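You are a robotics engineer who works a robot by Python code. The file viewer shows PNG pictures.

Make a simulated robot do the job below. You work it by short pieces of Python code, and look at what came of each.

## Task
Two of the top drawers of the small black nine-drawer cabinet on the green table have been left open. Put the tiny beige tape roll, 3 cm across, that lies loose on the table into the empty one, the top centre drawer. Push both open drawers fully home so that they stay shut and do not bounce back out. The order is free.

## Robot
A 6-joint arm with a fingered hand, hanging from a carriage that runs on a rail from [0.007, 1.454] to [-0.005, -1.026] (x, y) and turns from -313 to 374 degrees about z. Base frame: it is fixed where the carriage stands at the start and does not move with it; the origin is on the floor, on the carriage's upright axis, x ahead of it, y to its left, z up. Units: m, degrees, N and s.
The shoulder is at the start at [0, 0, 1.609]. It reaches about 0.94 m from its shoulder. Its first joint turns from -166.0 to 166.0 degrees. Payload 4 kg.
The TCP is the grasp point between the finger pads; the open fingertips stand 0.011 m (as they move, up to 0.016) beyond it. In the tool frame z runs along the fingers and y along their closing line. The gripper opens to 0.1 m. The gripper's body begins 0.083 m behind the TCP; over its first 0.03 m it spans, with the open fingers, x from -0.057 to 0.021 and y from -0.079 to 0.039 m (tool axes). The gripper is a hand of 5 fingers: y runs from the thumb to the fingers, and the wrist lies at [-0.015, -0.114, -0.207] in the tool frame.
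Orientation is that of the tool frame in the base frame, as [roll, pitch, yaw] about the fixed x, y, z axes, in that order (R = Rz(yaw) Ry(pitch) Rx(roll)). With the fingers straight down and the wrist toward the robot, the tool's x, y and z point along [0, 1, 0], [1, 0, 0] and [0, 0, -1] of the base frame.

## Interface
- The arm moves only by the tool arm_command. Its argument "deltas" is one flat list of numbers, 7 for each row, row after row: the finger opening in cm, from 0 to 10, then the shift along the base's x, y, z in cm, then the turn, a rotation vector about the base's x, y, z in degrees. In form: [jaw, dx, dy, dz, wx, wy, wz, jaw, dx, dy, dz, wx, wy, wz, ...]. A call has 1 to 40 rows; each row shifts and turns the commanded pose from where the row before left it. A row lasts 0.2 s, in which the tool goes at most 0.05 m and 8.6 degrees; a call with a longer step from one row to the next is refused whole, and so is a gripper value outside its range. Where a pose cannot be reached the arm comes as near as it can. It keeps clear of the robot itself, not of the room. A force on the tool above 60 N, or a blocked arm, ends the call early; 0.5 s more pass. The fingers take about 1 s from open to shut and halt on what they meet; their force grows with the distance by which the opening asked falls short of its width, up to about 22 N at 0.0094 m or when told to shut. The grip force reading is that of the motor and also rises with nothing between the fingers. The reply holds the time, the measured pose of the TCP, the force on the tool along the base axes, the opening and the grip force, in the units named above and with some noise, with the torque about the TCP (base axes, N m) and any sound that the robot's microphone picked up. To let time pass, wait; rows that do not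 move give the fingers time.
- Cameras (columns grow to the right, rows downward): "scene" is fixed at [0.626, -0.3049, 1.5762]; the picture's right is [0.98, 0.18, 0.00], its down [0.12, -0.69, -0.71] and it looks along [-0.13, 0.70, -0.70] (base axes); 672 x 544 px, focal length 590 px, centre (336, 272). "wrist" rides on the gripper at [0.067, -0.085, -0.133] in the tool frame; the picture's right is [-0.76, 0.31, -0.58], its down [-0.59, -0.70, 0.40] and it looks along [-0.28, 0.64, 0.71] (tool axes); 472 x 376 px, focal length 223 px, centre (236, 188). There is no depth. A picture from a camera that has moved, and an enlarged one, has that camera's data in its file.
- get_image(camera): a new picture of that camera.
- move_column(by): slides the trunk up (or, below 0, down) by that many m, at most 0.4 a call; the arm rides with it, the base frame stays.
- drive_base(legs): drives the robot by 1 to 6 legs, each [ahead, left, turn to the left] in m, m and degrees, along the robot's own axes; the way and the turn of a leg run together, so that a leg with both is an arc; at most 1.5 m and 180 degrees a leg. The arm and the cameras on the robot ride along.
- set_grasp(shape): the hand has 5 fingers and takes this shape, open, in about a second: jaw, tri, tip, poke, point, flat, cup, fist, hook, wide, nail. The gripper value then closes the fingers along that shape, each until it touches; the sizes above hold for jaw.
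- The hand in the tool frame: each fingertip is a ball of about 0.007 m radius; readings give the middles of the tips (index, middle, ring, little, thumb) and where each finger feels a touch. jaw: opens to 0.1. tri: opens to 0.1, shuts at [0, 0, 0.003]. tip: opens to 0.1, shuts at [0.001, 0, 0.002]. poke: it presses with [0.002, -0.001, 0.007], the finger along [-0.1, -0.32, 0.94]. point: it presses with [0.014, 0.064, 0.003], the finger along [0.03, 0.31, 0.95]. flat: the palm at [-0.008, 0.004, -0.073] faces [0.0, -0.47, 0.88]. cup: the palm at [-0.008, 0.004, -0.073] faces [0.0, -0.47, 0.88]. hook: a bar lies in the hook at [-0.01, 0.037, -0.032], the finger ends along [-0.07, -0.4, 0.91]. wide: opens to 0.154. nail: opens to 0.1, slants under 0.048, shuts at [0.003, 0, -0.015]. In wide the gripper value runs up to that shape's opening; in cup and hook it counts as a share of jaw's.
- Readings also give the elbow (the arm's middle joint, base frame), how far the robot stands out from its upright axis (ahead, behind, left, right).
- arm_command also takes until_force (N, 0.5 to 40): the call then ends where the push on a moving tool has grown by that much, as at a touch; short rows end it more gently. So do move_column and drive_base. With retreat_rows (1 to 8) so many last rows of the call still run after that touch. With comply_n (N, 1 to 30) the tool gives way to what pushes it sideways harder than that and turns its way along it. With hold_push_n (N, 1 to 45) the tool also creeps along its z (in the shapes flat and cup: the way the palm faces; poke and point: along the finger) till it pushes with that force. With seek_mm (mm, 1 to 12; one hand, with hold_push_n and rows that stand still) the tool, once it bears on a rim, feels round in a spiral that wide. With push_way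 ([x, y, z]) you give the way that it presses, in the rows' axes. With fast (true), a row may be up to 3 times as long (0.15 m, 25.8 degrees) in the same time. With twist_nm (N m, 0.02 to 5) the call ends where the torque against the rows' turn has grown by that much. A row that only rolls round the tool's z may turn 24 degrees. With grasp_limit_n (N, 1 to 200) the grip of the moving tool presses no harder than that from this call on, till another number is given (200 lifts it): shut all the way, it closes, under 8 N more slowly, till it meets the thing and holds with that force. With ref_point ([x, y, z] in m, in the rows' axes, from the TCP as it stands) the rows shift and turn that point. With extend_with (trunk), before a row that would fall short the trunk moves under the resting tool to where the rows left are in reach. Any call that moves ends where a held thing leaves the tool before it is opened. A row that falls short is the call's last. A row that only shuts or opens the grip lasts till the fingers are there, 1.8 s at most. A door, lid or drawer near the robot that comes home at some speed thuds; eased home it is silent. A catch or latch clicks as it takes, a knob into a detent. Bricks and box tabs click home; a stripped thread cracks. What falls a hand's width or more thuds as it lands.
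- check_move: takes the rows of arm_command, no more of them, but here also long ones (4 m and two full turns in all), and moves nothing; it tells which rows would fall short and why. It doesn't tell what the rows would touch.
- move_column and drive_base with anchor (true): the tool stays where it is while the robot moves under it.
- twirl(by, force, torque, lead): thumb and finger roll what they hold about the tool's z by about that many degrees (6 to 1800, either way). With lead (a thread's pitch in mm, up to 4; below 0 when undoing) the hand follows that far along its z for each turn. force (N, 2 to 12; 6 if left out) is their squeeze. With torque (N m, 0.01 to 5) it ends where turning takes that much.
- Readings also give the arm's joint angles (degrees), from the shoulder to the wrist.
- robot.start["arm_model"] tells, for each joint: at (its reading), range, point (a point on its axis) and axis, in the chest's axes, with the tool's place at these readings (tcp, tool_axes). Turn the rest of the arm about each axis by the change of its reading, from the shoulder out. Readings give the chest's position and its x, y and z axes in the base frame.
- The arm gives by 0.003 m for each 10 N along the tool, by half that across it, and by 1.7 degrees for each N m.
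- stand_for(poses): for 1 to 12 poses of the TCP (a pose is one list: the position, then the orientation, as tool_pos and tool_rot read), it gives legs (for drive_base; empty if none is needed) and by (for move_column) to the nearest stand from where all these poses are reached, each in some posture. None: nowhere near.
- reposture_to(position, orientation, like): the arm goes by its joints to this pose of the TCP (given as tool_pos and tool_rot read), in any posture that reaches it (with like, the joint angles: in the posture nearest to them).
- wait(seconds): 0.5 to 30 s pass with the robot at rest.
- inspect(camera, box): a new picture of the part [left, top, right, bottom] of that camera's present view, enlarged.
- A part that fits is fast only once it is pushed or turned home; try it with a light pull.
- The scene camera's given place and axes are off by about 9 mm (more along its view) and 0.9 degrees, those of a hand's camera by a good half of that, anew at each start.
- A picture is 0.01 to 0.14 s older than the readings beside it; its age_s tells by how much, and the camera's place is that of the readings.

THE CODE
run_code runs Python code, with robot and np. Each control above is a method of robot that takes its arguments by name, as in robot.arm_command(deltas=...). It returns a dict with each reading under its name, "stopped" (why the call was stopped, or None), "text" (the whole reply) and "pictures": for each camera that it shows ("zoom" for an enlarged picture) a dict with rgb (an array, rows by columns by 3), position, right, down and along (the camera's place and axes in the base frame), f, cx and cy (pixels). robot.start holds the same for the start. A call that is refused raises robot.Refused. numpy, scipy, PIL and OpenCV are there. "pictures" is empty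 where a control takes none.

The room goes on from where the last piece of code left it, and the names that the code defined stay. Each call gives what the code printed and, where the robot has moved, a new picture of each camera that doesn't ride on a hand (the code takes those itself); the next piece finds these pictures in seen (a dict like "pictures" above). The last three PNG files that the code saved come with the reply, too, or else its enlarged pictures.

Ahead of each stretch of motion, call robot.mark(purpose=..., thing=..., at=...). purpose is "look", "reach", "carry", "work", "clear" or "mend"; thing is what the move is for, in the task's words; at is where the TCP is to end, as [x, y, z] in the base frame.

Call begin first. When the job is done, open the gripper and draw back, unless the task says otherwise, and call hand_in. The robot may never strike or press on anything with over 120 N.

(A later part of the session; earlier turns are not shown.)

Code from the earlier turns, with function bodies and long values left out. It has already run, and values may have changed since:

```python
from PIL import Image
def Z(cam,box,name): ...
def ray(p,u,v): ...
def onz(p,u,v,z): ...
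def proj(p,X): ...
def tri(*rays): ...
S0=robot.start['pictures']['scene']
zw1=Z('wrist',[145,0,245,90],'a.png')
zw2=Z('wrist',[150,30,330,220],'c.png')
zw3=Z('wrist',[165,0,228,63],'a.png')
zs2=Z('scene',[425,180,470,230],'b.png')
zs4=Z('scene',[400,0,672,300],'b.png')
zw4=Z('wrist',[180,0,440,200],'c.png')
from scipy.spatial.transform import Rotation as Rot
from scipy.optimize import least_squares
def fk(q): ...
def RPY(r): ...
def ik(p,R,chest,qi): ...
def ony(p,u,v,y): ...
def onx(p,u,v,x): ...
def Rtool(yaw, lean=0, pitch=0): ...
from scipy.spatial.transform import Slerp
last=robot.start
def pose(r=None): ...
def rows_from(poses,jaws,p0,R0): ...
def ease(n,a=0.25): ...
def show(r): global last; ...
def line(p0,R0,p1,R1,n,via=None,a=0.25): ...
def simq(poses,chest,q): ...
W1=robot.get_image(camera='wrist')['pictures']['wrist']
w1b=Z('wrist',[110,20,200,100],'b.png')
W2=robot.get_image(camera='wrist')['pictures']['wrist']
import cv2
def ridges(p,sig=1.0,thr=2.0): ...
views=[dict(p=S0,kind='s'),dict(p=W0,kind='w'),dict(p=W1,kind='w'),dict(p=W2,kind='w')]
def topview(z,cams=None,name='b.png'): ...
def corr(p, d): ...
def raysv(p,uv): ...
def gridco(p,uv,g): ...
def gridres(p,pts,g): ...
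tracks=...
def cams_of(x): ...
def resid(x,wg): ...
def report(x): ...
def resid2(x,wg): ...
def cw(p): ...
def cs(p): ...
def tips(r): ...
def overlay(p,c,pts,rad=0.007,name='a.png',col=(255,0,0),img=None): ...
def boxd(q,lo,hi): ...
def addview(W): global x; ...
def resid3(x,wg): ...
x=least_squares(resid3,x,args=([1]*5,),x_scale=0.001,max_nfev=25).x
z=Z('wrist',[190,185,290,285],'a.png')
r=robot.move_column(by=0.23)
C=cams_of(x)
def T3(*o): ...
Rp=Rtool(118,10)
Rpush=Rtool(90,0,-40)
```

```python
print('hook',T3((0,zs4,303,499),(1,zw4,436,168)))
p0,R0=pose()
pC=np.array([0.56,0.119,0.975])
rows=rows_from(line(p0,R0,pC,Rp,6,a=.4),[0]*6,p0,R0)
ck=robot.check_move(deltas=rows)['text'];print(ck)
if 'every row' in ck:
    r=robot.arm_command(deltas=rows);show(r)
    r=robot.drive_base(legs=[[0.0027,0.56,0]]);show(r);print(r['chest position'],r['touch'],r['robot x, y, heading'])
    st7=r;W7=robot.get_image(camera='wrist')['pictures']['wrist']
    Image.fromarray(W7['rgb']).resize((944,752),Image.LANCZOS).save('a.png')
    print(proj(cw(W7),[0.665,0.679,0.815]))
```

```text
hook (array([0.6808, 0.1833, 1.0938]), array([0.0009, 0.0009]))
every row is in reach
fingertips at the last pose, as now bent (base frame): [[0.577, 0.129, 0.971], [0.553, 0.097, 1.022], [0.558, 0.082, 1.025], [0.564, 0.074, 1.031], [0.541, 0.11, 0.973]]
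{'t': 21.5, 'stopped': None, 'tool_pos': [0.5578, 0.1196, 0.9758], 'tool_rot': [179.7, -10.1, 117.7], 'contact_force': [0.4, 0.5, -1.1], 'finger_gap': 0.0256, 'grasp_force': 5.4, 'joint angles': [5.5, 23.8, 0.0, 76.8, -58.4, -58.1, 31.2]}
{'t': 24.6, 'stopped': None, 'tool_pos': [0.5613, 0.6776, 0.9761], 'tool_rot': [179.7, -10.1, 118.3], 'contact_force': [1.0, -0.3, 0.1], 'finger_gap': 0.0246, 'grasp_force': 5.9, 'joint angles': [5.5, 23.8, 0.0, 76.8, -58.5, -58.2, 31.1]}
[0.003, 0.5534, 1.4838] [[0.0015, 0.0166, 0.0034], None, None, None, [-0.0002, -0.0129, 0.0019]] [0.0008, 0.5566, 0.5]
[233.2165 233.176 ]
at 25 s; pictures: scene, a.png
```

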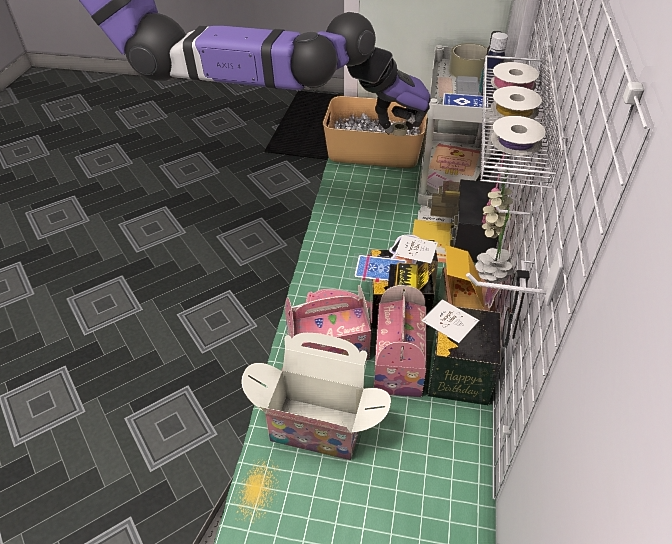

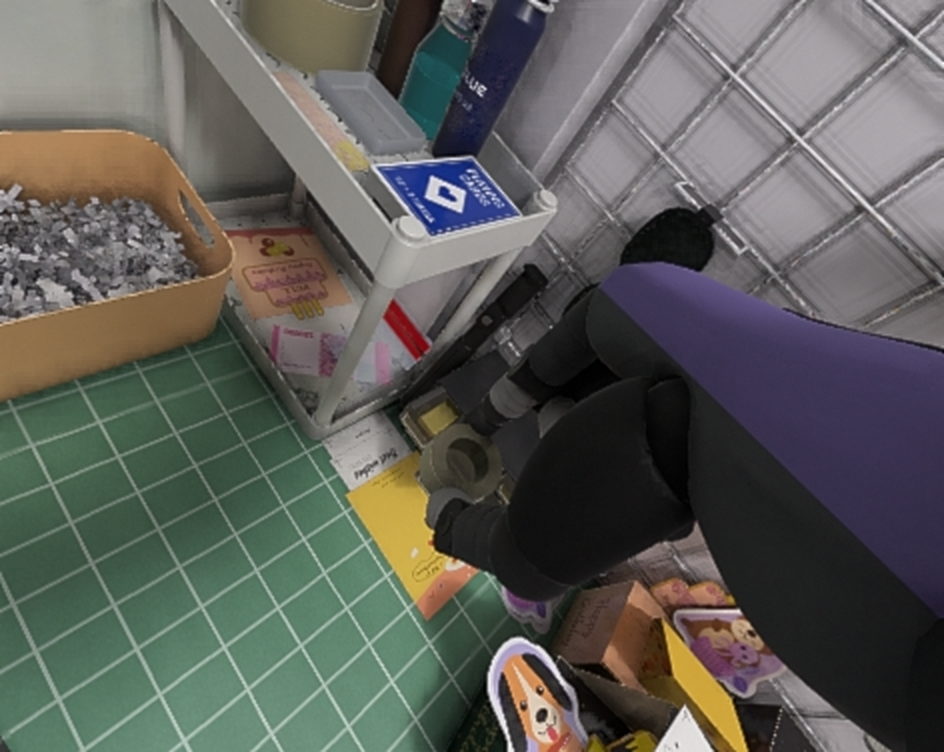

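```python
print('rack top',tri(ray(C(0,zs4),240,185),ray(cw(W7),204.5,115.5)))
w7a=Z('wrist',[190,185,290,285],'b.png')
p0,R0=pose()
pD=np.array([0.661,0.679,0.975])
rows=rows_from(line(p0,R0,pD,Rp,6,a=.4),[0]*6,p0,R0)
ck=robot.check_move(deltas=rows)['text'];print(ck)
if 'every row' in ck:
    r=robot.arm_command(deltas=rows);show(r);print(r['touch'],r['fingertips'])
    st8=r;W8=robot.get_image(camera='wrist')['pictures']['wrist']
    u,v=proj(cw(W8),[0.665,0.685,0.805]);print(u,v)
    w8a=Z('wrist',[int(u-55),int(v-45),int(u+55),int(v+45)],'a.png')
    Image.fromarray(W8['rgb']).resize((944,752),Image.LANCZOS).save('c.png')
```

```text
rack top (array([0.6179, 0.7908, 0.9702]), [0.00018291243954789014, 0.0001829124395478673])
every row is in reach
fingertips at the last pose, as now bent (base frame): [[0.678, 0.688, 0.97], [0.654, 0.656, 1.021], [0.659, 0.641, 1.025], [0.665, 0.634, 1.031], [0.644, 0.67, 0.972]]
{'t': 26.2, 'stopped': None, 'tool_pos': [0.6603, 0.6764, 0.9738], 'tool_rot': [-179.9, -9.9, 117.9], 'contact_force': [-0.1, 0.0, -0.1], 'finger_gap': 0.0246, 'grasp_force': 6.0, 'joint angles': [2.8, 41.2, 0.0, 45.9, -40.7, -49.8, 13.1]}
[[0.0011, 0.0165, 0.0042], None, None, None, [-0.0004, -0.0132, 0.0012]] [[0.0003, 0.0205, 0.0042], [-0.0077, -0.016, -0.049], [-0.0223, -0.0187, -0.0547], [-0.0316, -0.0167, -0.0631], [0.0, -0.0182, 0.0022]]
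178.72816947540596 268.7330480263769
at 26 s; pictures: scene, b.png, a.png, c.png
```

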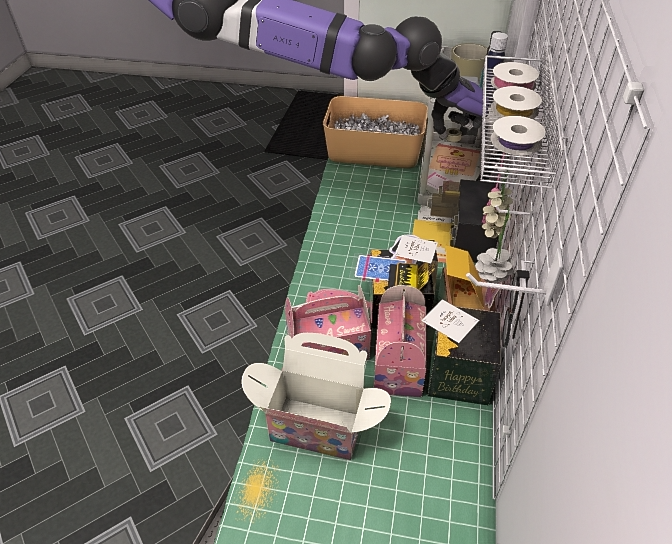

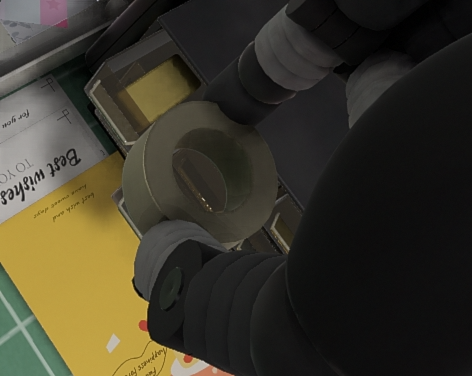

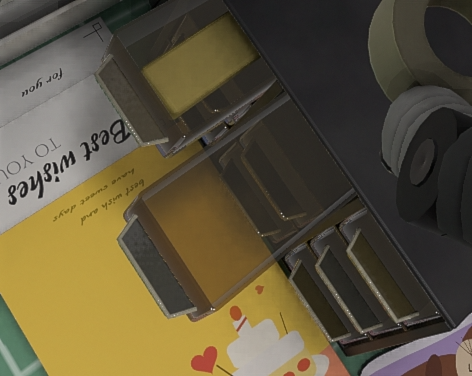

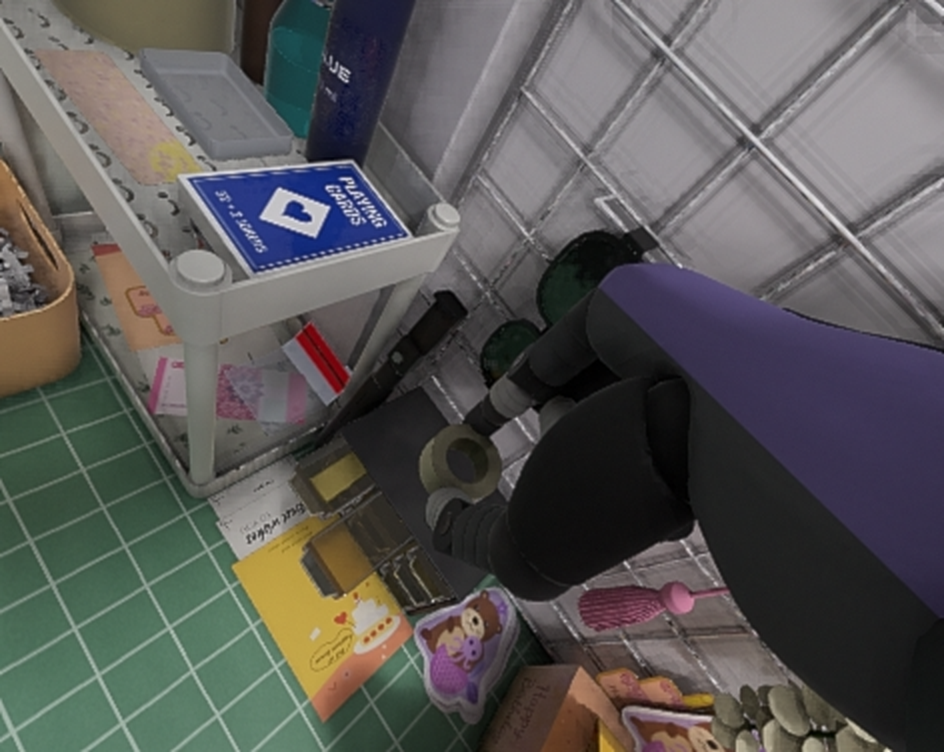

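```python
r=robot.move_column(by=-0.115);show(r);print(r['touch'],r['fingertips'],r['chest position'])
st9=r;W9=robot.get_image(camera='wrist')['pictures']['wrist']
u,v=proj(cw(W9),[0.662,0.69,0.805]);print(u,v)
w9a=Z('wrist',[int(u-65),int(v-55),int(u+65),int(v+55)],'a.png')
s9a=Z('scene',[420,150,490,230],'b.png')
i7=addview(W7);i8=addview(W8);i9=addview(W9);print([len(V['pts']) for V in views])
for wg in ([1]*5+[.1]*3,[1]*8):
    x=least_squares(resid3,x,args=(wg,),x_scale=0.001,max_nfev=20).x
report(x);C=cams_of(x);print(x[18:].reshape(-1,6))
def drawbox(im,c,lo,hi,col=(255,0,0)):
    import itertools
    V_=[np.array(v) for v in itertools.product(*zip(lo,hi))]
    for a,b in itertools.combinations(V_,2):
        if (a!=b).sum()==1:
            cv2.line(im,tuple(np.round((proj(c,a)-.5)*16).astype(int).tolist()),tuple(np.round((proj(c,b)-.5)*16).astype(int).tolist()),col,1,cv2.LINE_AA,4)
im=w8a['rgb'].copy();drawbox(im,C(i8,w8a),[.638,.658,.787],[.692,.700,.815]);Image.fromarray(im).resize((944,752),Image.LANCZOS).save('c.png')
```

```text
{'t': 28.2, 'stopped': None, 'tool_pos': [0.6609, 0.6772, 0.8592], 'tool_rot': [-179.9, -9.9, 117.9], 'contact_force': [0.2, -0.3, 0.2], 'finger_gap': 0.0246, 'grasp_force': 5.7, 'joint angles': [2.8, 41.1, 0.0, 46.0, -40.8, -49.8, 13.2]}
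[[0.0016, 0.0158, 0.0043], None, None, None, [-0.0007, -0.0133, 0.0016]] [[0.0003, 0.0205, 0.0042], [-0.0077, -0.016, -0.049], [-0.0223, -0.0187, -0.0547], [-0.0316, -0.0167, -0.0631], [0.0, -0.0182, 0.0022]] [0.0023, 0.5528, 1.369]
203.95954747694321 240.0828216936619
[2976, 1479, 3060, 2265, 1547, 2337, 1256, 1313]
wrist [-0.0011  0.0006  0.0006] [ 0.2549  0.5945 -0.6746] scene [0.0022 0.0068 0.0218] [-0.1409 -0.5462  0.1244] grid [ 0.6362  0.135   0.0393  0.032  -0.0046  0.7191]
0 0.08317241561962178 1 0.12124432759422799 2 0.11218060029811396 3 0.10365023409940333 4 0.11410659339206272 5 0.08326000828388781 6 0.08646013978479328 7 0.11232536934124211 
roll [0.6232 0.1161 0.7306] [0.0001 0.0001 0.     0.0001]
yellow [0.6072 0.7242 0.7211] [0.0003 0.0008 0.0007]
white [0.6129 0.7584 0.7203] [0.0004 0.0007 0.0004]
cabL [0.692  0.7527 0.8183] [0.0003 0.0001 0.0004]
cabR [0.6929 0.6092 0.8174] [0.0012 0.0007 0.0019]
[[-0.      0.     -0.      0.      0.     -0.    ]
 [-0.      0.0001 -0.0002 -0.0004 -0.0006  0.0003]
 [ 0.0003  0.     -0.0007 -0.0002  0.0009  0.0001]
 [ 0.0004  0.0004  0.0009 -0.0008  0.0012 -0.0001]
 [-0.0004 -0.0007 -0.0006  0.0009 -0.001   0.0002]
 [-0.0003 -0.0002  0.0003  0.0006 -0.0001  0.    ]
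 [ 0.0001  0.0002  0.0001 -0.0004  0.0005 -0.0002]
 [-0.      0.0004  0.0002  0.0002 -0.0004 -0.0006]]
at 28 s; pictures: scene, a.png, b.png, c.png
```

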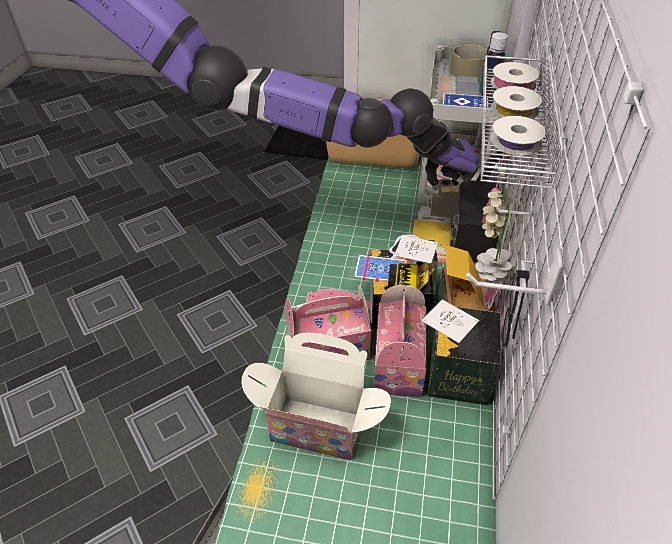

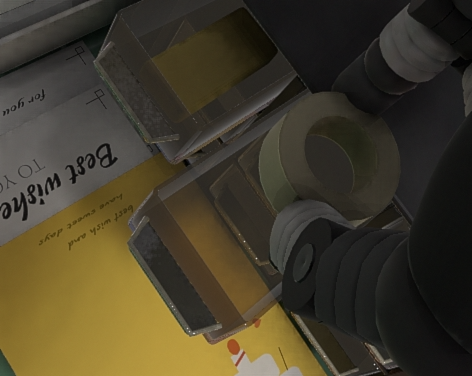

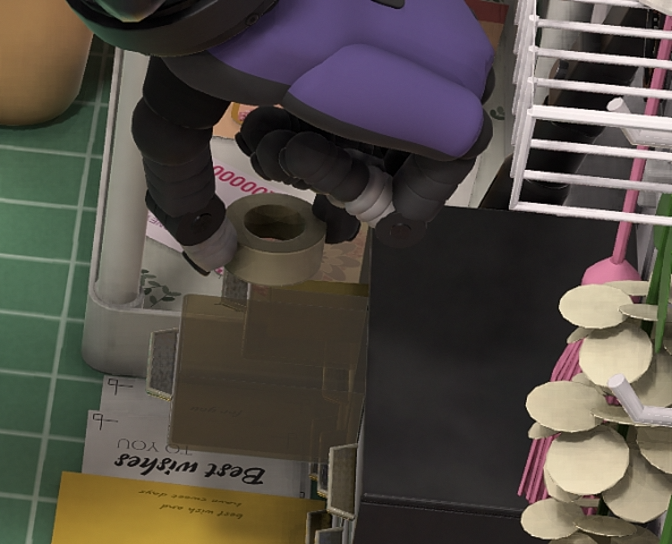

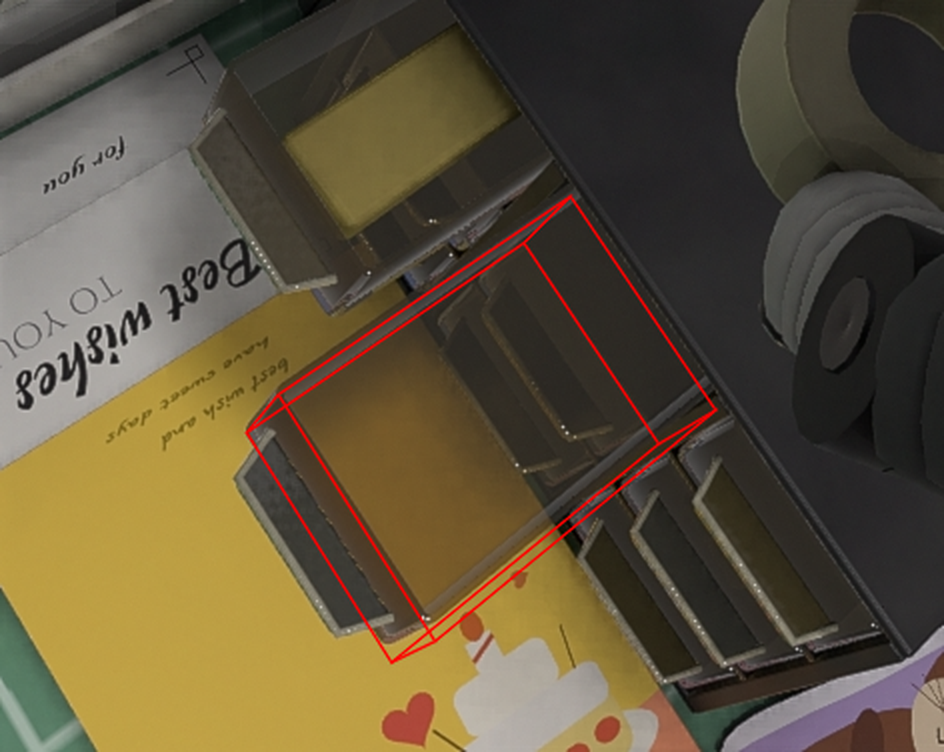

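```python
print('FT+',T3((0,zs2,174,146),(1,zw3,172,158),(i8,w8a,141,189),(i9,w9a,156,187)))
print('FT-',T3((1,zw3,243,243),(i8,w8a,214,310),(i9,w9a,247,324)))
print('FB-',T3((0,zs2,149,383),(1,zw3,224,292),(i8,w8a,193,323),(i9,w9a,210,345)))
print('ctr handle +',T3((0,zs2,121,208),(1,zw3,165,202),(i8,w8a,118,239),(i9,w9a,128,245)))
print('ctr handle -',T3((0,zs2,114,301),(1,zw3,218,254),(i8,w8a,168,318),(i9,w9a,190,336)))
print('left handle +',T3((0,zs2,241,70),(1,zw3,94,97),(i8,w8a,96,75),(i9,w9a,95,63)))
print('left handle -',T3((0,zs2,233,158),(1,zw3,148,153),(i8,w8a,141,146),(i9,w9a,149,143)))
print('shut handle +',T3((0,zs2,409,390),(1,zw3,304,252),(i8,w8a,347,251)))
print('shut handle -',T3((0,zs2,405,493),(1,zw3,351,298),(i8,w8a,396,321)))
print('left FT+',T3((0,zs2,291,10),(1,zw3,103,55),(i8,w8a,115,34),(i9,w9a,119,13)))
print('cab edge',[onz(C(i8,w8a),u,v,0.818) for u,v in ((222,0),(286,93),(355,192),(451,328))])
rt,e=T3((0,s9a,276,221),(i9,w9a,341,157));print('roll top',rt,e,pose()[0],pose()[1].T@(rt-pose()[0]))
def bright(p,g=0.6): return (255*(p['rgb']/255.)**g).astype(np.uint8)
im=bright(s9a);overlay(s9a,C(0,s9a),tips(st9)[[0,4]],img=im,name='a.png')
```

```text
FT+ (array([0.639 , 0.7013, 0.8141]), array([0.0013, 0.0001, 0.0009, 0.0004]))
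FT- (array([0.6404, 0.6611, 0.8093]), array([0.0011, 0.0005, 0.0008]))
FB- (array([0.6384, 0.6603, 0.788 ]), array([0.0008, 0.0013, 0.0002, 0.0006]))
ctr handle + (array([0.6296, 0.694 , 0.8031]), array([0.0002, 0.0002, 0.0003, 0.0001]))
ctr handle - (array([0.6303, 0.6667, 0.8025]), array([0.0002, 0.0003, 0.0002, 0.0001]))
left handle + (array([0.6492, 0.7411, 0.8036]), array([0.0001, 0.0004, 0.0003, 0.0002]))
left handle - (array([0.6494, 0.7139, 0.8028]), array([0.0001, 0.0002, 0.0002, 0.0001]))
shut handle + (array([0.6853, 0.648 , 0.8034]), array([0.0003, 0.0002, 0.0002]))
shut handle - (array([0.6862, 0.6207, 0.8026]), array([0.0005, 0.0006, 0.0003]))
left FT+ (array([0.6575, 0.7471, 0.815 ]), array([0.0006, 0.0003, 0.0001, 0.0003]))
cab edge [array([0.6917, 0.739 , 0.818 ]), array([0.6919, 0.7011, 0.818 ]), array([0.6924, 0.662 , 0.818 ]), array([0.6934, 0.6104, 0.818 ])]
roll top [0.6604 0.6794 0.859 ] [0.0008 0.0008] [0.6609 0.6772 0.8592] [0.0021 0.0006 0.0006]
at 28 s; pictures: a.png
```

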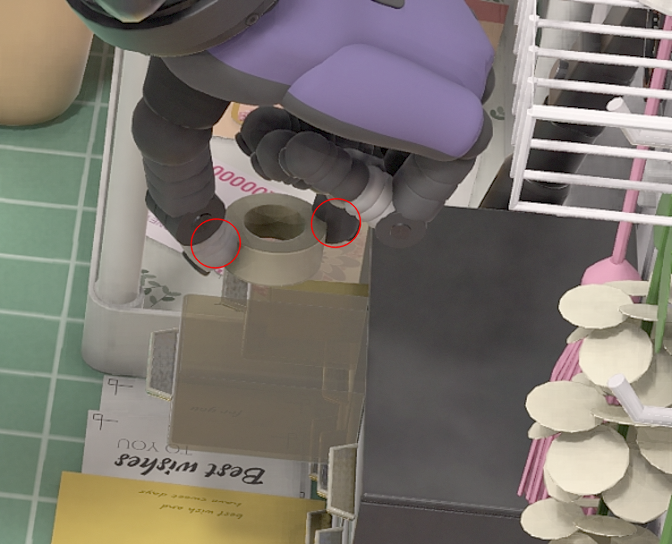

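```python
p0,R0=pose()
pE=np.array([0.6622,0.679,0.8215])
robot.mark(purpose='carry',thing='tiny beige tape roll',at=pE.tolist())
rows=rows_from(line(p0,R0,pE,R0,9,a=.4),[0]*9,p0,R0)
r=robot.arm_command(deltas=rows,until_force=2.5);show(r);print(r['touch'],r['fingertips'])
z=Z('wrist',[165,175,285,285],'a.png');Image.fromarray(bright(z)).resize((944,752),Image.LANCZOS).save('a.png')
z2=Z('scene',[420,160,490,230],'b.png');Image.fromarray(bright(z2)).save('b.png')
print(tips(r)[[0,4]])
```

```text
{'t': 30.7, 'stopped': None, 'tool_pos': [0.6617, 0.6803, 0.8219], 'tool_rot': [-180.0, -9.9, 117.9], 'contact_force': [-0.2, -1.2, 0.3], 'finger_gap': 0.0245, 'grasp_force': 5.9, 'joint angles': [2.0, 42.9, 0.0, 35.5, -34.4, -42.8, 5.5]}
[[0.0017, 0.0158, 0.0037], None, None, None, [0.0003, -0.0141, 0.0024]] [[0.0003, 0.0205, 0.0042], [-0.0077, -0.016, -0.049], [-0.0223, -0.0187, -0.0547], [-0.0316, -0.0167, -0.0631], [0.0, -0.0182, 0.0022]]
[[0.6793 0.6908 0.8178]
 [0.6454 0.6721 0.8197]]
at 31 s; pictures: scene, a.png, b.png
```

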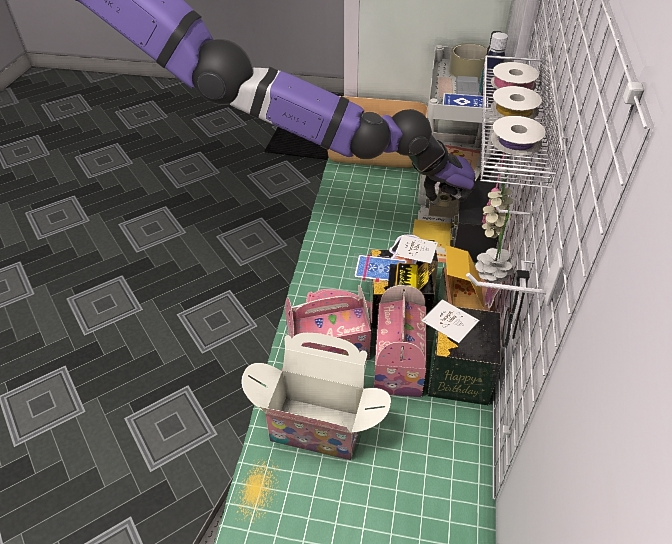

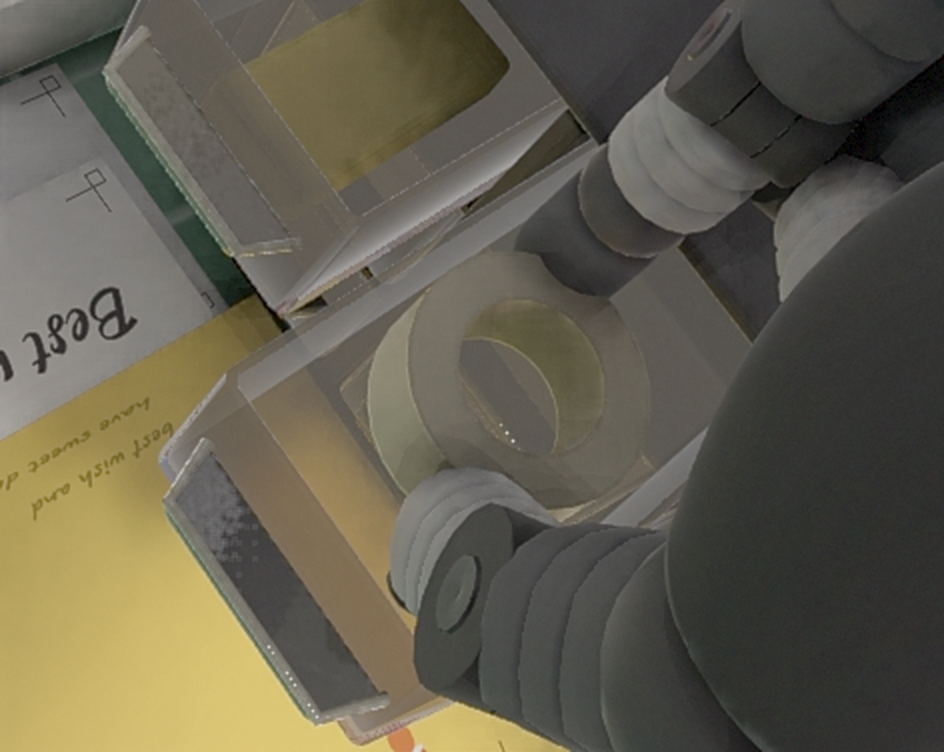

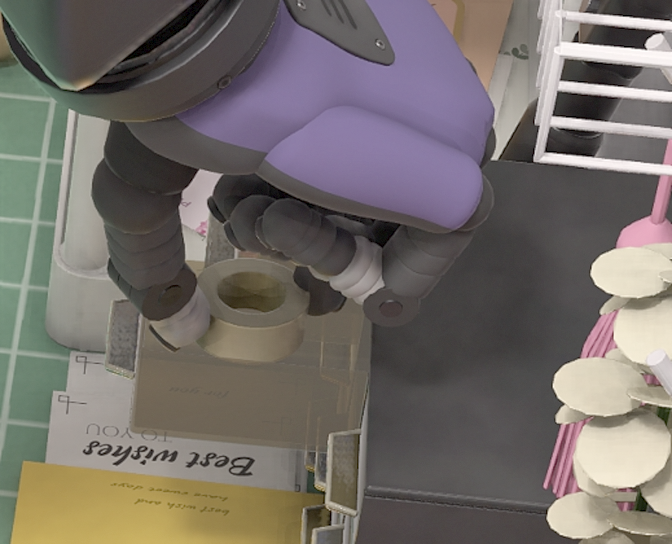

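```python
robot.mark(purpose='clear',thing='tiny beige tape roll',at=[0.662,0.68,0.822])
r=robot.arm_command(deltas=[3.5,0,0,0,0,0,0]);show(r);print(r['text'])
z=Z('wrist',[165,175,285,285],'a.png');Image.fromarray(bright(z)).resize((944,752),Image.LANCZOS).save('a.png')
z2=Z('scene',[420,160,490,230],'b.png');Image.fromarray(bright(z2)).save('b.png')
```

```text
{'t': 33.0, 'stopped': None, 'tool_pos': [0.6616, 0.68, 0.8219], 'tool_rot': [-179.9, -9.9, 117.9], 'contact_force': [0.2, 0.6, -0.8], 'finger_gap': 0.0347, 'grasp_force': 0.1, 'joint angles': [2.0, 43.0, 0.0, 35.4, -34.4, -42.8, 5.5]}
t: 33.0
tool_pos: [0.6616, 0.68, 0.8219]
tool_rot: [-179.9, -9.9, 117.9]
contact_force: [0.2, 0.6, -0.8]
mean force: [0.42, 0.0, 0.37]
wrist_torque: [0.01, 0.0, -0.02]
finger_gap: 0.0347
grasp_force: 0.1
shape: tip
fingertips: [[0.0009, 0.0208, 0.0026], [-0.0084, -0.0126, -0.0371], [-0.0227, -0.018, -0.0452], [-0.0323, -0.0172, -0.0529], [0.0009, -0.0185, 0.0012]]
joint angles: [2.0, 43.0, 0.0, 35.4, -34.4, -42.8, 5.5]
elbow: [0.2856, 0.5438, 1.1244]
joints allow a turn about the tool's z of: [70.0, 0.0]
trunk travel left (down, up): [-0.321, 0.279]
robot x, y, heading: [0.0008, 0.5561, 0.5]
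stands out: [0.717, 0.094, 0.146, 0.094]
chest position: [0.0024, 0.5528, 1.369]
chest axes: [[1.0, 0.0084, 0.0], [-0.0084, 1.0, 0.0], [0.0, 0.0, 1.0]]
at 33 s; pictures: scene, a.png, b.png
```

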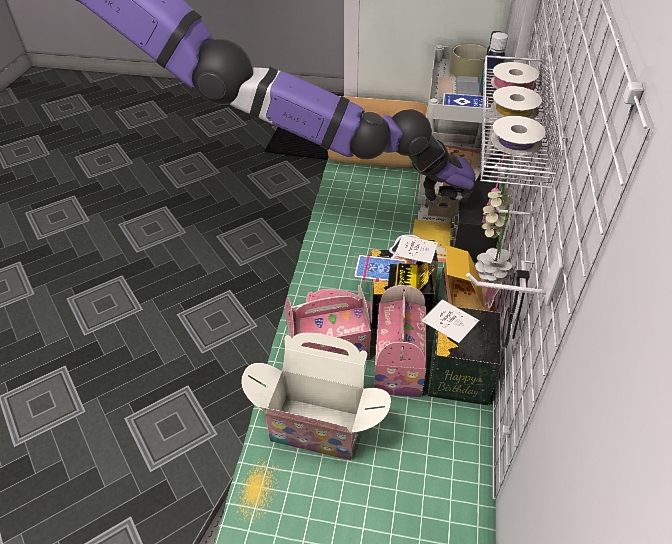

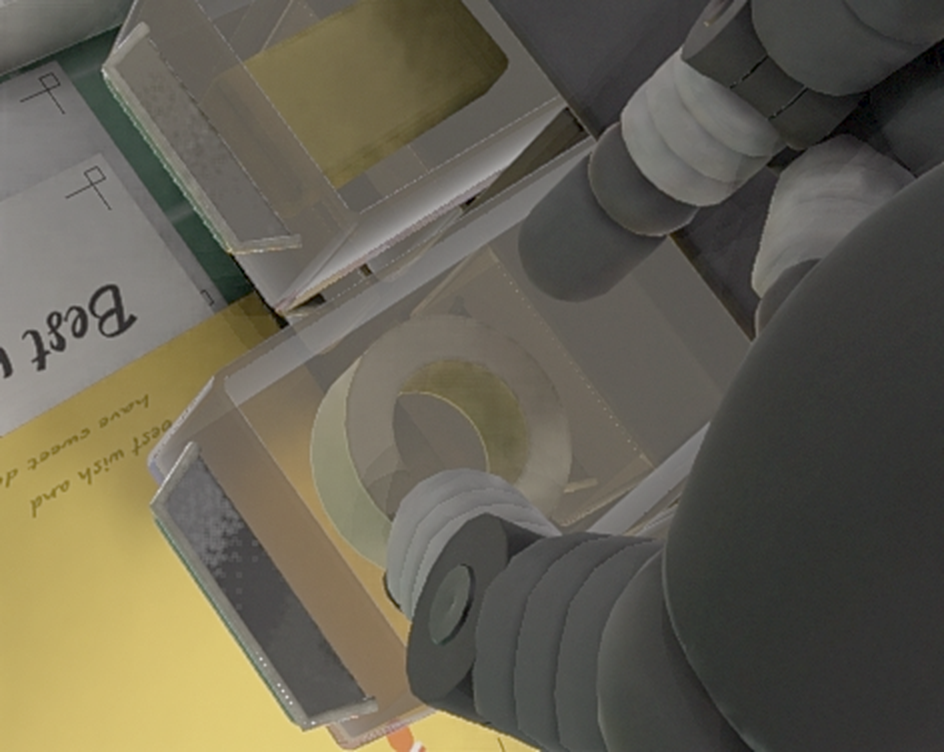

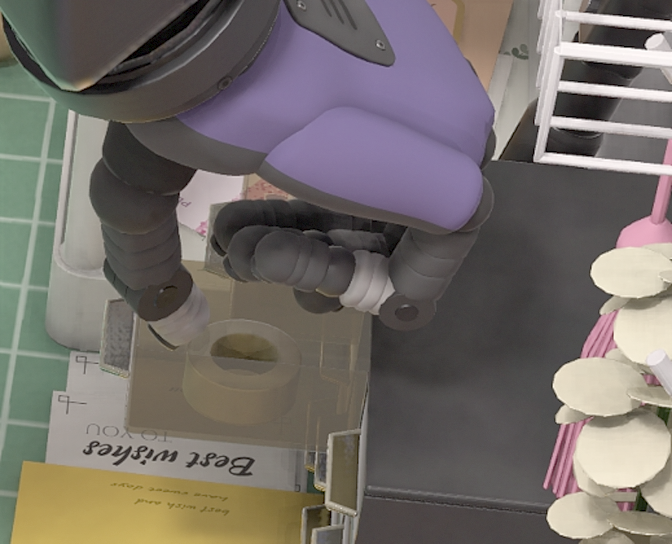

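```python
print('dog nose',T3((i7,W7,273,358),(2,w1b,62,292),(1,zw2,226,116)))
print('dog top',T3((i7,W7,259,320),(1,zw2,203,84)))
print('bear',T3((i8,W8,240,307),(1,zw1,322,325)))
def bez(P,R0,R1,n,s0=0.0,a=.3):
    P=[np.array(p,float) for p in P];sl=Slerp([0,1],Rot.from_matrix([R0,R1]));out=[]
    for s in np.clip(ease(n,a),0,1):
        Q=P
        while len(Q)>1: Q=[(1-s)*u+s*v for u,v in zip(Q[:-1],Q[1:])]
        out.append((Q[0],sl(np.clip((s-s0)/(1-s0),0,1)).as_matrix()))
    return out
p0,R0=pose()
Rpush=Rtool(90,0,-45)
pF=np.array([0.60,0.679,0.805])
poses=bez([p0,p0+[0,0,0.05],[0.60,0.679,0.875],pF],R0,Rpush,13,s0=0.1)
simq(poses,np.array(last['chest position']),last['joint angles'])
jaws=[3.5]*3+list(np.linspace(3.2,1.0,10))
rows=rows_from(poses,jaws,p0,R0)
print(robot.check_move(deltas=rows)['text'])
for p in ([0.68,0.68,0.803],[0.68,0.7275,0.803]): print(ik(np.array(p),Rpush,np.array(last['chest position']),[-15,20,0,50,15,10,5]))
```

```text
dog nose (array([0.5963, 0.5182, 0.8093]), array([0.0086, 0.0094, 0.001 ]))
dog top (array([0.6191, 0.5646, 0.8088]), array([0.002, 0.002]))
bear (array([0.746 , 0.5758, 0.7114]), array([0.0093, 0.0093]))
[0.662 0.68  0.825] [  1.  43.   0.  36. -35. -43.   6.] 0.0
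[0.661 0.68  0.832] [  2.  42.   0.  39. -36. -45.   8.] 0.0
[0.658 0.68  0.84 ] [  2.  38.   0.  47. -36. -47.  10.] 0.0
[0.653 0.68  0.849] [  1.  31.   0.  60. -33. -47.  11.] 0.0
[0.645 0.68  0.856] [ -1.  25.   0.  69. -27. -45.   9.] 0.0
[0.636 0.68  0.859] [ -3.  19.   0.  76. -19. -41.   6.] 0.0
[0.626 0.679 0.857] [ -6.  14.   0.  80. -11. -35.   3.] 0.0
[0.617 0.679 0.852] [ -9.  10.   0.  82.  -3. -28.   1.] 0.0
[0.609 0.679 0.843] [-12.   7.   0.  80.   4. -18.   1.] 0.0
[0.603 0.679 0.831] [-16.   6.   0.  76.  11.  -8.   1.] 0.0
[0.601 0.679 0.818] [-18.   7.   0.  71.  16.   0.   3.] 0.0
[0.6   0.679 0.809] [-20.   8.   0.  66.  19.   6.   5.] 0.0
[0.6   0.679 0.805] [-21.   8.   0.  63.  21.   9.   6.] 0.0
every row is in reach
fingertips at the last pose, as now bent (base frame): [[0.617, 0.68, 0.817], [0.564, 0.671, 0.822], [0.556, 0.656, 0.824], [0.551, 0.647, 0.83], [0.588, 0.68, 0.79]]
(array([-16.9023,  25.167 ,   0.    ,  37.8404,  17.5991,  17.8146,
         7.9678]), np.float64(4.8183004859178645e-11))
(array([-23.5131,  31.8725,   0.    ,  25.3141,  25.2224,  22.0261,
        13.4869]), np.float64(5.485395681374957e-10))
at 33 s; pictures: scene
```

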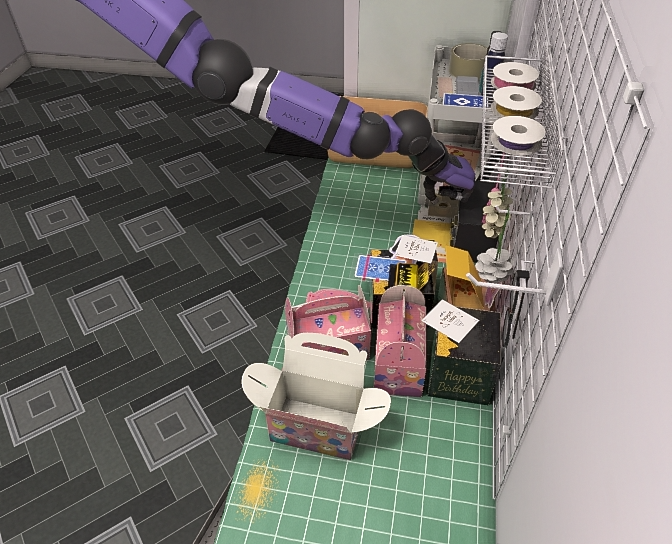

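```python
robot.mark(purpose='reach',thing='top centre drawer',at=pF.tolist())
r=robot.arm_command(deltas=rows);show(r)
r=robot.set_grasp(shape='poke');show(r);print(r['fingertips']);print(tips(r))
st10=r;W10=robot.get_image(camera='wrist')['pictures']['wrist']
Image.fromarray(bright(W10)).resize((944,752),Image.LANCZOS).save('a.png')
u,v=proj(cw(W10),[0.64,0.69,0.803]);print(u,v)
w10a=Z('wrist',[int(u-55),int(v-45),int(u+55),int(v+45)],'c.png');Image.fromarray(bright(w10a)).resize((944,752),Image.LANCZOS).save('c.png')
s10=Z('scene',[400,160,490,235],'b.png');overlay(s10,cs(s10),tips(r)[[0]],img=bright(s10),name='b.png')
```

```text
{'t': 36.2, 'stopped': None, 'tool_pos': [0.5996, 0.6784, 0.8035], 'tool_rot': [135.2, 0.0, 90.3], 'contact_force': [0.1, -0.2, 0.0], 'finger_gap': 0.0207, 'grasp_force': 0.0, 'joint angles': [-20.1, 8.4, 0.0, 63.6, 20.4, 8.7, 6.3]}
{'t': 37.8, 'stopped': None, 'tool_pos': [0.5996, 0.6784, 0.8035], 'tool_rot': [135.3, 0.0, 90.3], 'contact_force': [-0.7, 0.4, -0.3], 'finger_gap': 0.0, 'grasp_force': 0.0, 'joint angles': [-20.1, 8.3, 0.0, 63.7, 20.3, 8.6, 6.2]}
[[0.0018, 0.0065, 0.0019], [-0.0084, -0.0076, -0.0234], [-0.0247, -0.0149, -0.0369], [-0.0358, -0.013, -0.0413], [0.0115, 0.0014, -0.037]]
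[[0.6055 0.6802 0.8067]
 [0.5778 0.6699 0.8148]
 [0.5632 0.6535 0.8192]
 [0.5615 0.6424 0.8237]
 [0.5745 0.6898 0.8308]]
216.87179269948112 209.24062675601633
at 38 s; pictures: scene, a.png, c.png, b.png
```

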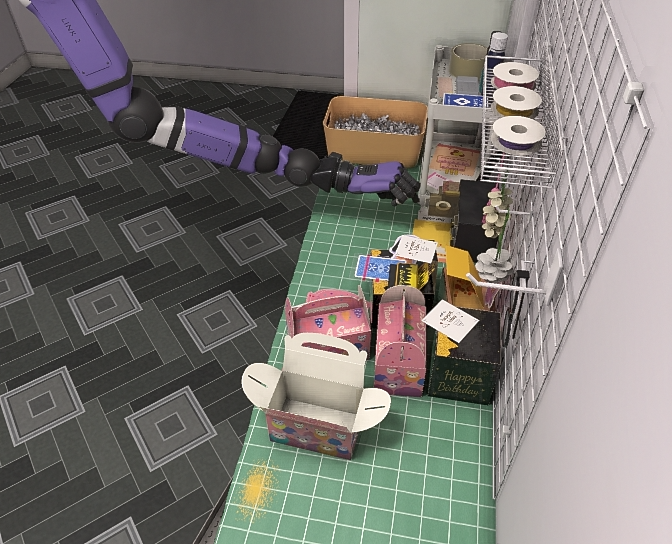

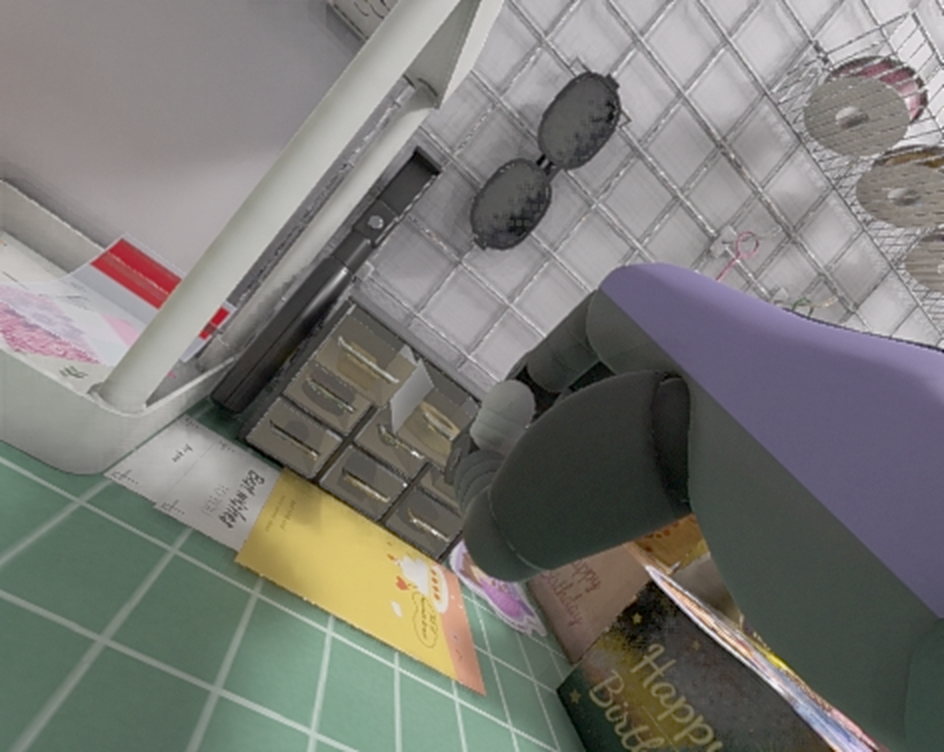

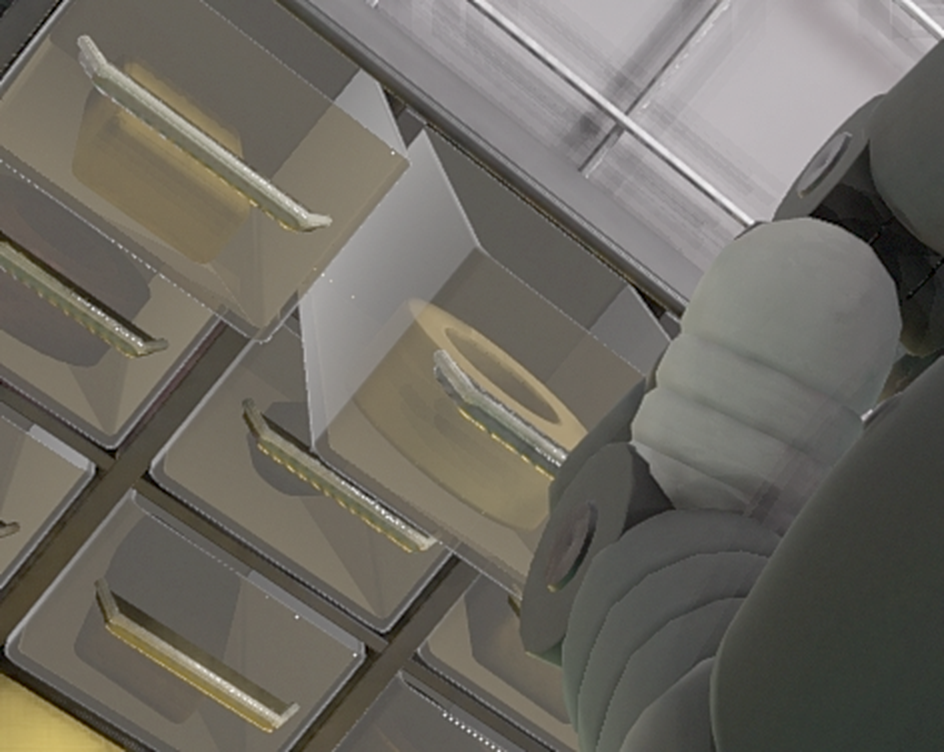

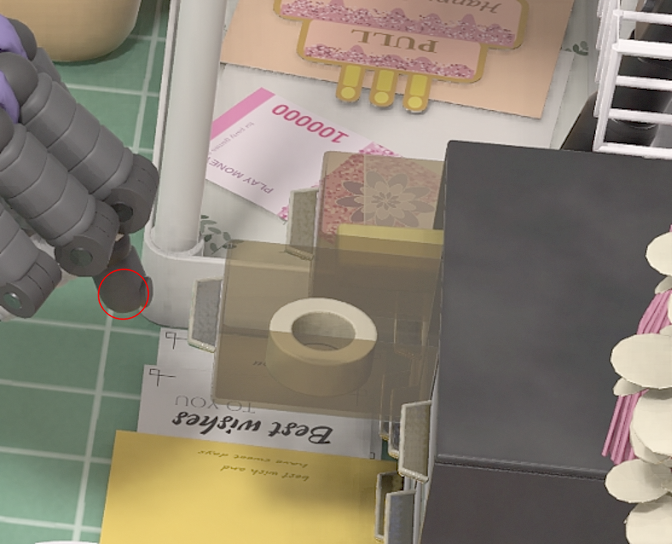

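```python
i10=addview(W10);print(len(views[i10]['pts']))
tracks['lh+']=[(0,zs2,241,70),(1,zw3,94,97),(i8,w8a,96,75),(i9,w9a,95,63),(i10,w10a,49,38)]
tracks['lh-']=[(0,zs2,233,158),(1,zw3,148,153),(i8,w8a,141,146),(i9,w9a,149,143),(i10,w10a,150,111)]
tracks['yellow'].append((i10,W10,117.3,280.5))
for wg in ([1]*8+[.05],[1]*9):
    x=least_squares(resid3,x,args=(wg,),x_scale=0.001,max_nfev=20).x
report(x);C=cams_of(x);print(x[18:].reshape(-1,6)[-1])
print('ctr handle + now',T3((0,s10,196,283),(i10,w10a,228,197)))
print('shut handle +',T3((0,zs2,409,390),(1,zw3,304,252),(i8,w8a,347,251)))
print('shut handle -',T3((0,zs2,405,493),(1,zw3,351,298),(i8,w8a,396,321)))
```

```text
872
wrist [-0.0011  0.0006  0.    ] [ 0.2453  0.578  -0.6978] scene [0.0025 0.0065 0.0213] [-0.148  -0.5846  0.1381] grid [ 0.6358  0.1349  0.0393  0.032  -0.0044  0.7194]
0 0.08475930555620298 1 0.12501031636769527 2 0.11093014362265696 3 0.10382953468214112 4 0.11478745803905259 5 0.08249391009093696 6 0.08825221418134618 7 0.11394574882675933 8 0.14138821109348687 
roll [0.6228 0.116  0.7309] [0.0001 0.0001 0.     0.0001]
yellow [0.6066 0.7241 0.7213] [0.0002 0.0007 0.0006 0.0001]
white [0.6123 0.7584 0.7205] [0.0004 0.0007 0.0003]
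cabL [0.6915 0.7528 0.8184] [0.0003 0.     0.0003]
cabR [0.6925 0.6093 0.8176] [0.0012 0.0006 0.0018]
lh+ [0.6488 0.7413 0.8032] [0.0003 0.0006 0.0003 0.0001 0.0007]
lh- [0.649  0.7141 0.8028] [0.0001 0.0003 0.     0.0002 0.0005]
[-0.0001  0.0003  0.0002 -0.0002 -0.0002 -0.0007]
ctr handle + now (array([0.6249, 0.6951, 0.8024]), array([0.0002, 0.0002]))
shut handle + (array([0.6848, 0.6481, 0.8035]), array([0.0003, 0.0003, 0.0001]))
shut handle - (array([0.6857, 0.6207, 0.8027]), array([0.0005, 0.0005, 0.0003]))
at 38 s; pictures: none, as the robot has not moved
```

```python
p0,R0=pose()
robot.mark(purpose='work',thing='top centre drawer',at=[0.672,0.679,0.80])
steps=[0.3,0.4]+[0.5]*10+[0.4,0.3,0.25,0.2,0.15,0.1,0.1]
print(p0[0]+sum(steps)/100)
rows=[]
for i,s in enumerate(steps):
    rows+=[0,s,0.04 if i<2 else 0,-0.17 if i<2 else 0,0,0,0]
r=robot.arm_command(deltas=rows,until_force=3.5);show(r);print(r['text']);print(tips(r)[0])
def look(r,yc=0.69):
    W=robot.get_image(camera='wrist')['pictures']['wrist']
    u,v=proj(cw(W),[0.685,yc,0.803])
    w=Z('wrist',[int(u-60),int(v-50),int(u+60),int(v+50)],'a.png');Image.fromarray(bright(w)).resize((944,752),Image.LANCZOS).save('a.png')
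    s=Z('scene',[425,170,485,235],'b.png');overlay(s,cs(s),tips(r)[[0]],img=bright(s),name='b.png')
    return w,s
w11,s11=look(r)
```

```text
0.6716
{'t': 41.9, 'stopped': None, 'tool_pos': [0.6719, 0.6798, 0.8017], 'tool_rot': [135.3, 0.0, 90.3], 'contact_force': [-0.1, -0.3, 0.1], 'finger_gap': 0.0, 'grasp_force': 0.1, 'joint angles': [-16.5, 23.0, 0.0, 41.5, 17.2, 16.2, 7.4]}
t: 41.9
tool_pos: [0.6719, 0.6798, 0.8017]
tool_rot: [135.3, 0.0, 90.3]
contact_force: [-0.1, -0.3, 0.1]
wrist_torque: [0.02, 0.0, 0.03]
finger_gap: 0.0
grasp_force: 0.1
shape: poke
fingertips: [[0.0039, 0.0015, -0.0003], [-0.0084, -0.0114, -0.0313], [-0.0232, -0.0172, -0.0404], [-0.0353, -0.0158, -0.0477], [0.0071, -0.0032, -0.0396]]
joint angles: [-16.5, 23.0, 0.0, 41.5, 17.2, 16.2, 7.4]
elbow: [0.1747, 0.6068, 1.0373]
joints allow a turn about the tool's z of: [20.0, -160.0]
trunk travel left (down, up): [-0.321, 0.279]
robot x, y, heading: [0.0008, 0.5562, 0.5]
stands out: [0.685, 0.094, 0.207, 0.094]
chest position: [0.0025, 0.5529, 1.369]
chest axes: [[1.0, 0.0085, 0.0001], [-0.0085, 1.0, 0.0], [-0.0001, 0.0, 1.0]]
[0.6727 0.6837 0.803 ]
at 42 s; pictures: scene, a.png, b.png
```

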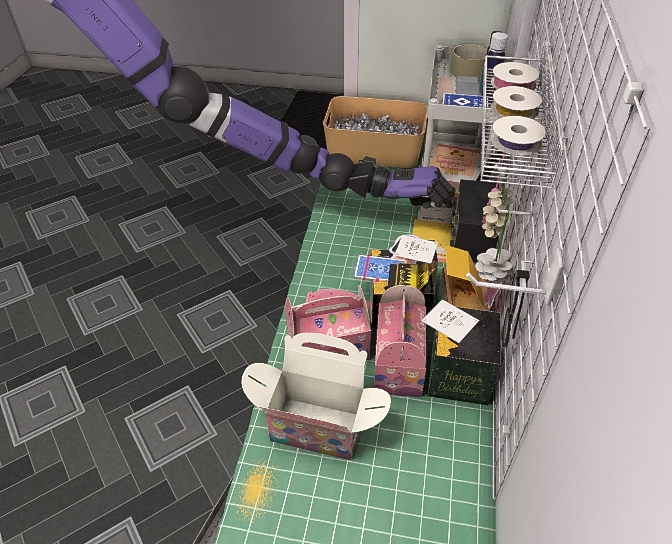

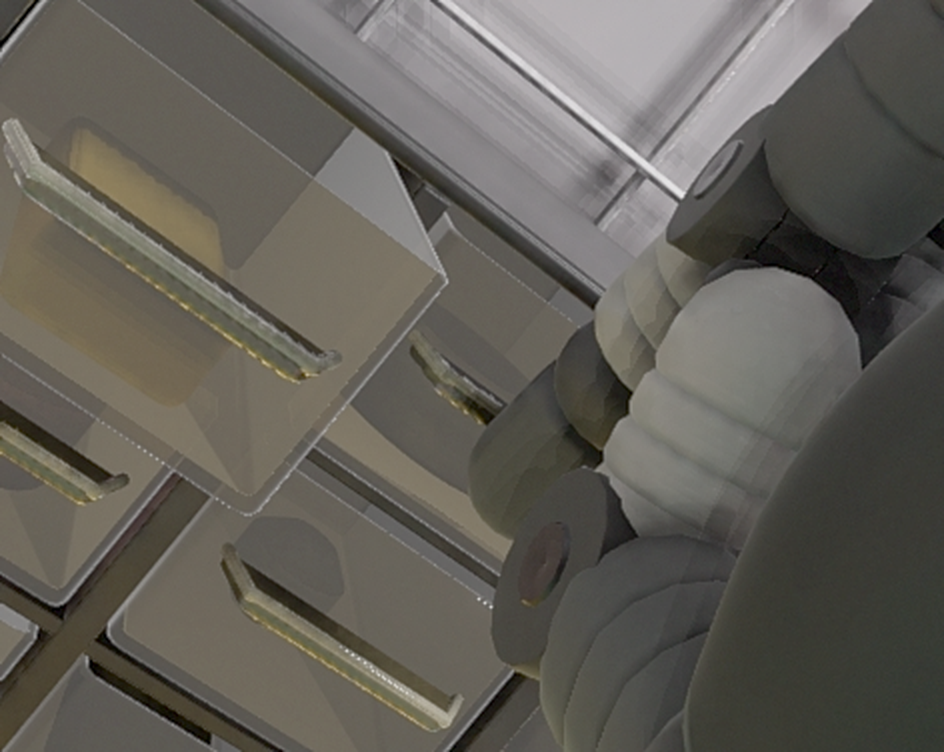

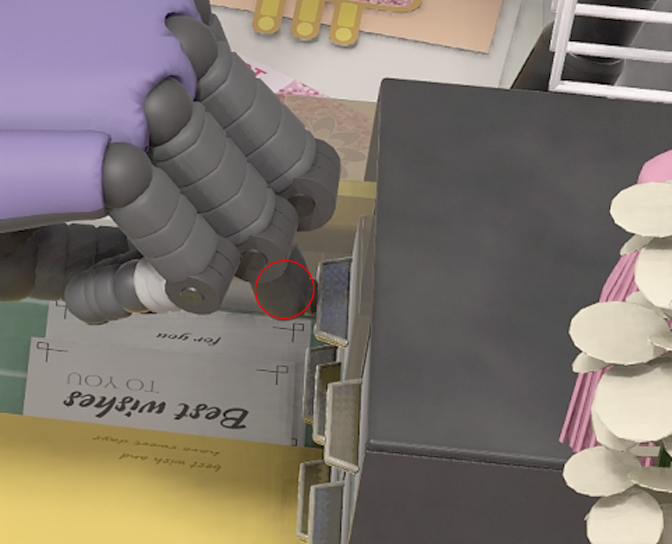

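```python
print('handle',tri(ray(cs(s11),323,261),ray(cw(w11),218,190)))
rows=[]
for i in range(8): rows+=[0,0.1,-0.02,0,0,0,0]
r=robot.arm_command(deltas=rows,until_force=2.0);show(r);print(r['text']);print(tips(r)[0])
w12,s12=look(r)
```

```text
handle (array([0.681 , 0.6953, 0.8025]), [0.0011915412754907745, 0.0011915412754905967])
{'t': 44.0, 'stopped': None, 'tool_pos': [0.679, 0.6779, 0.8012], 'tool_rot': [135.3, 0.0, 90.3], 'contact_force': [-1.5, 0.3, 1.0], 'finger_gap': 0.0, 'grasp_force': 0.2, 'joint angles': [-15.9, 25.0, 0.0, 38.0, 16.7, 17.6, 7.6]}
t: 44.0
tool_pos: [0.679, 0.6779, 0.8012]
tool_rot: [135.3, 0.0, 90.3]
contact_force: [-1.5, 0.3, 1.0]
wrist_torque: [0.01, 0.01, 0.06]
finger_gap: 0.0
grasp_force: 0.2
shape: poke
fingertips: [[0.0037, 0.0, -0.0006], [-0.0084, -0.0114, -0.0313], [-0.0232, -0.0172, -0.0404], [-0.0353, -0.0158, -0.0477], [0.0071, -0.0032, -0.0396]]
touch: [[0.006, 0.0063, 0.0037], -, -, -, -]
joint angles: [-15.9, 25.0, 0.0, 38.0, 16.7, 17.6, 7.6]
elbow: [0.1874, 0.6081, 1.0481]
joints allow a turn about the tool's z of: [10.0, -110.0]
trunk travel left (down, up): [-0.321, 0.279]
robot x, y, heading: [0.0008, 0.5562, 0.5]
stands out: [0.692, 0.094, 0.205, 0.094]
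chest position: [0.0021, 0.5529, 1.369]
chest axes: [[1.0, 0.0085, -0.0003], [-0.0085, 1.0, 0.0001], [0.0003, -0.0001, 1.0]]
heard: thud
[0.6786 0.6816 0.8016]
at 44 s; pictures: scene, a.png, b.png
```

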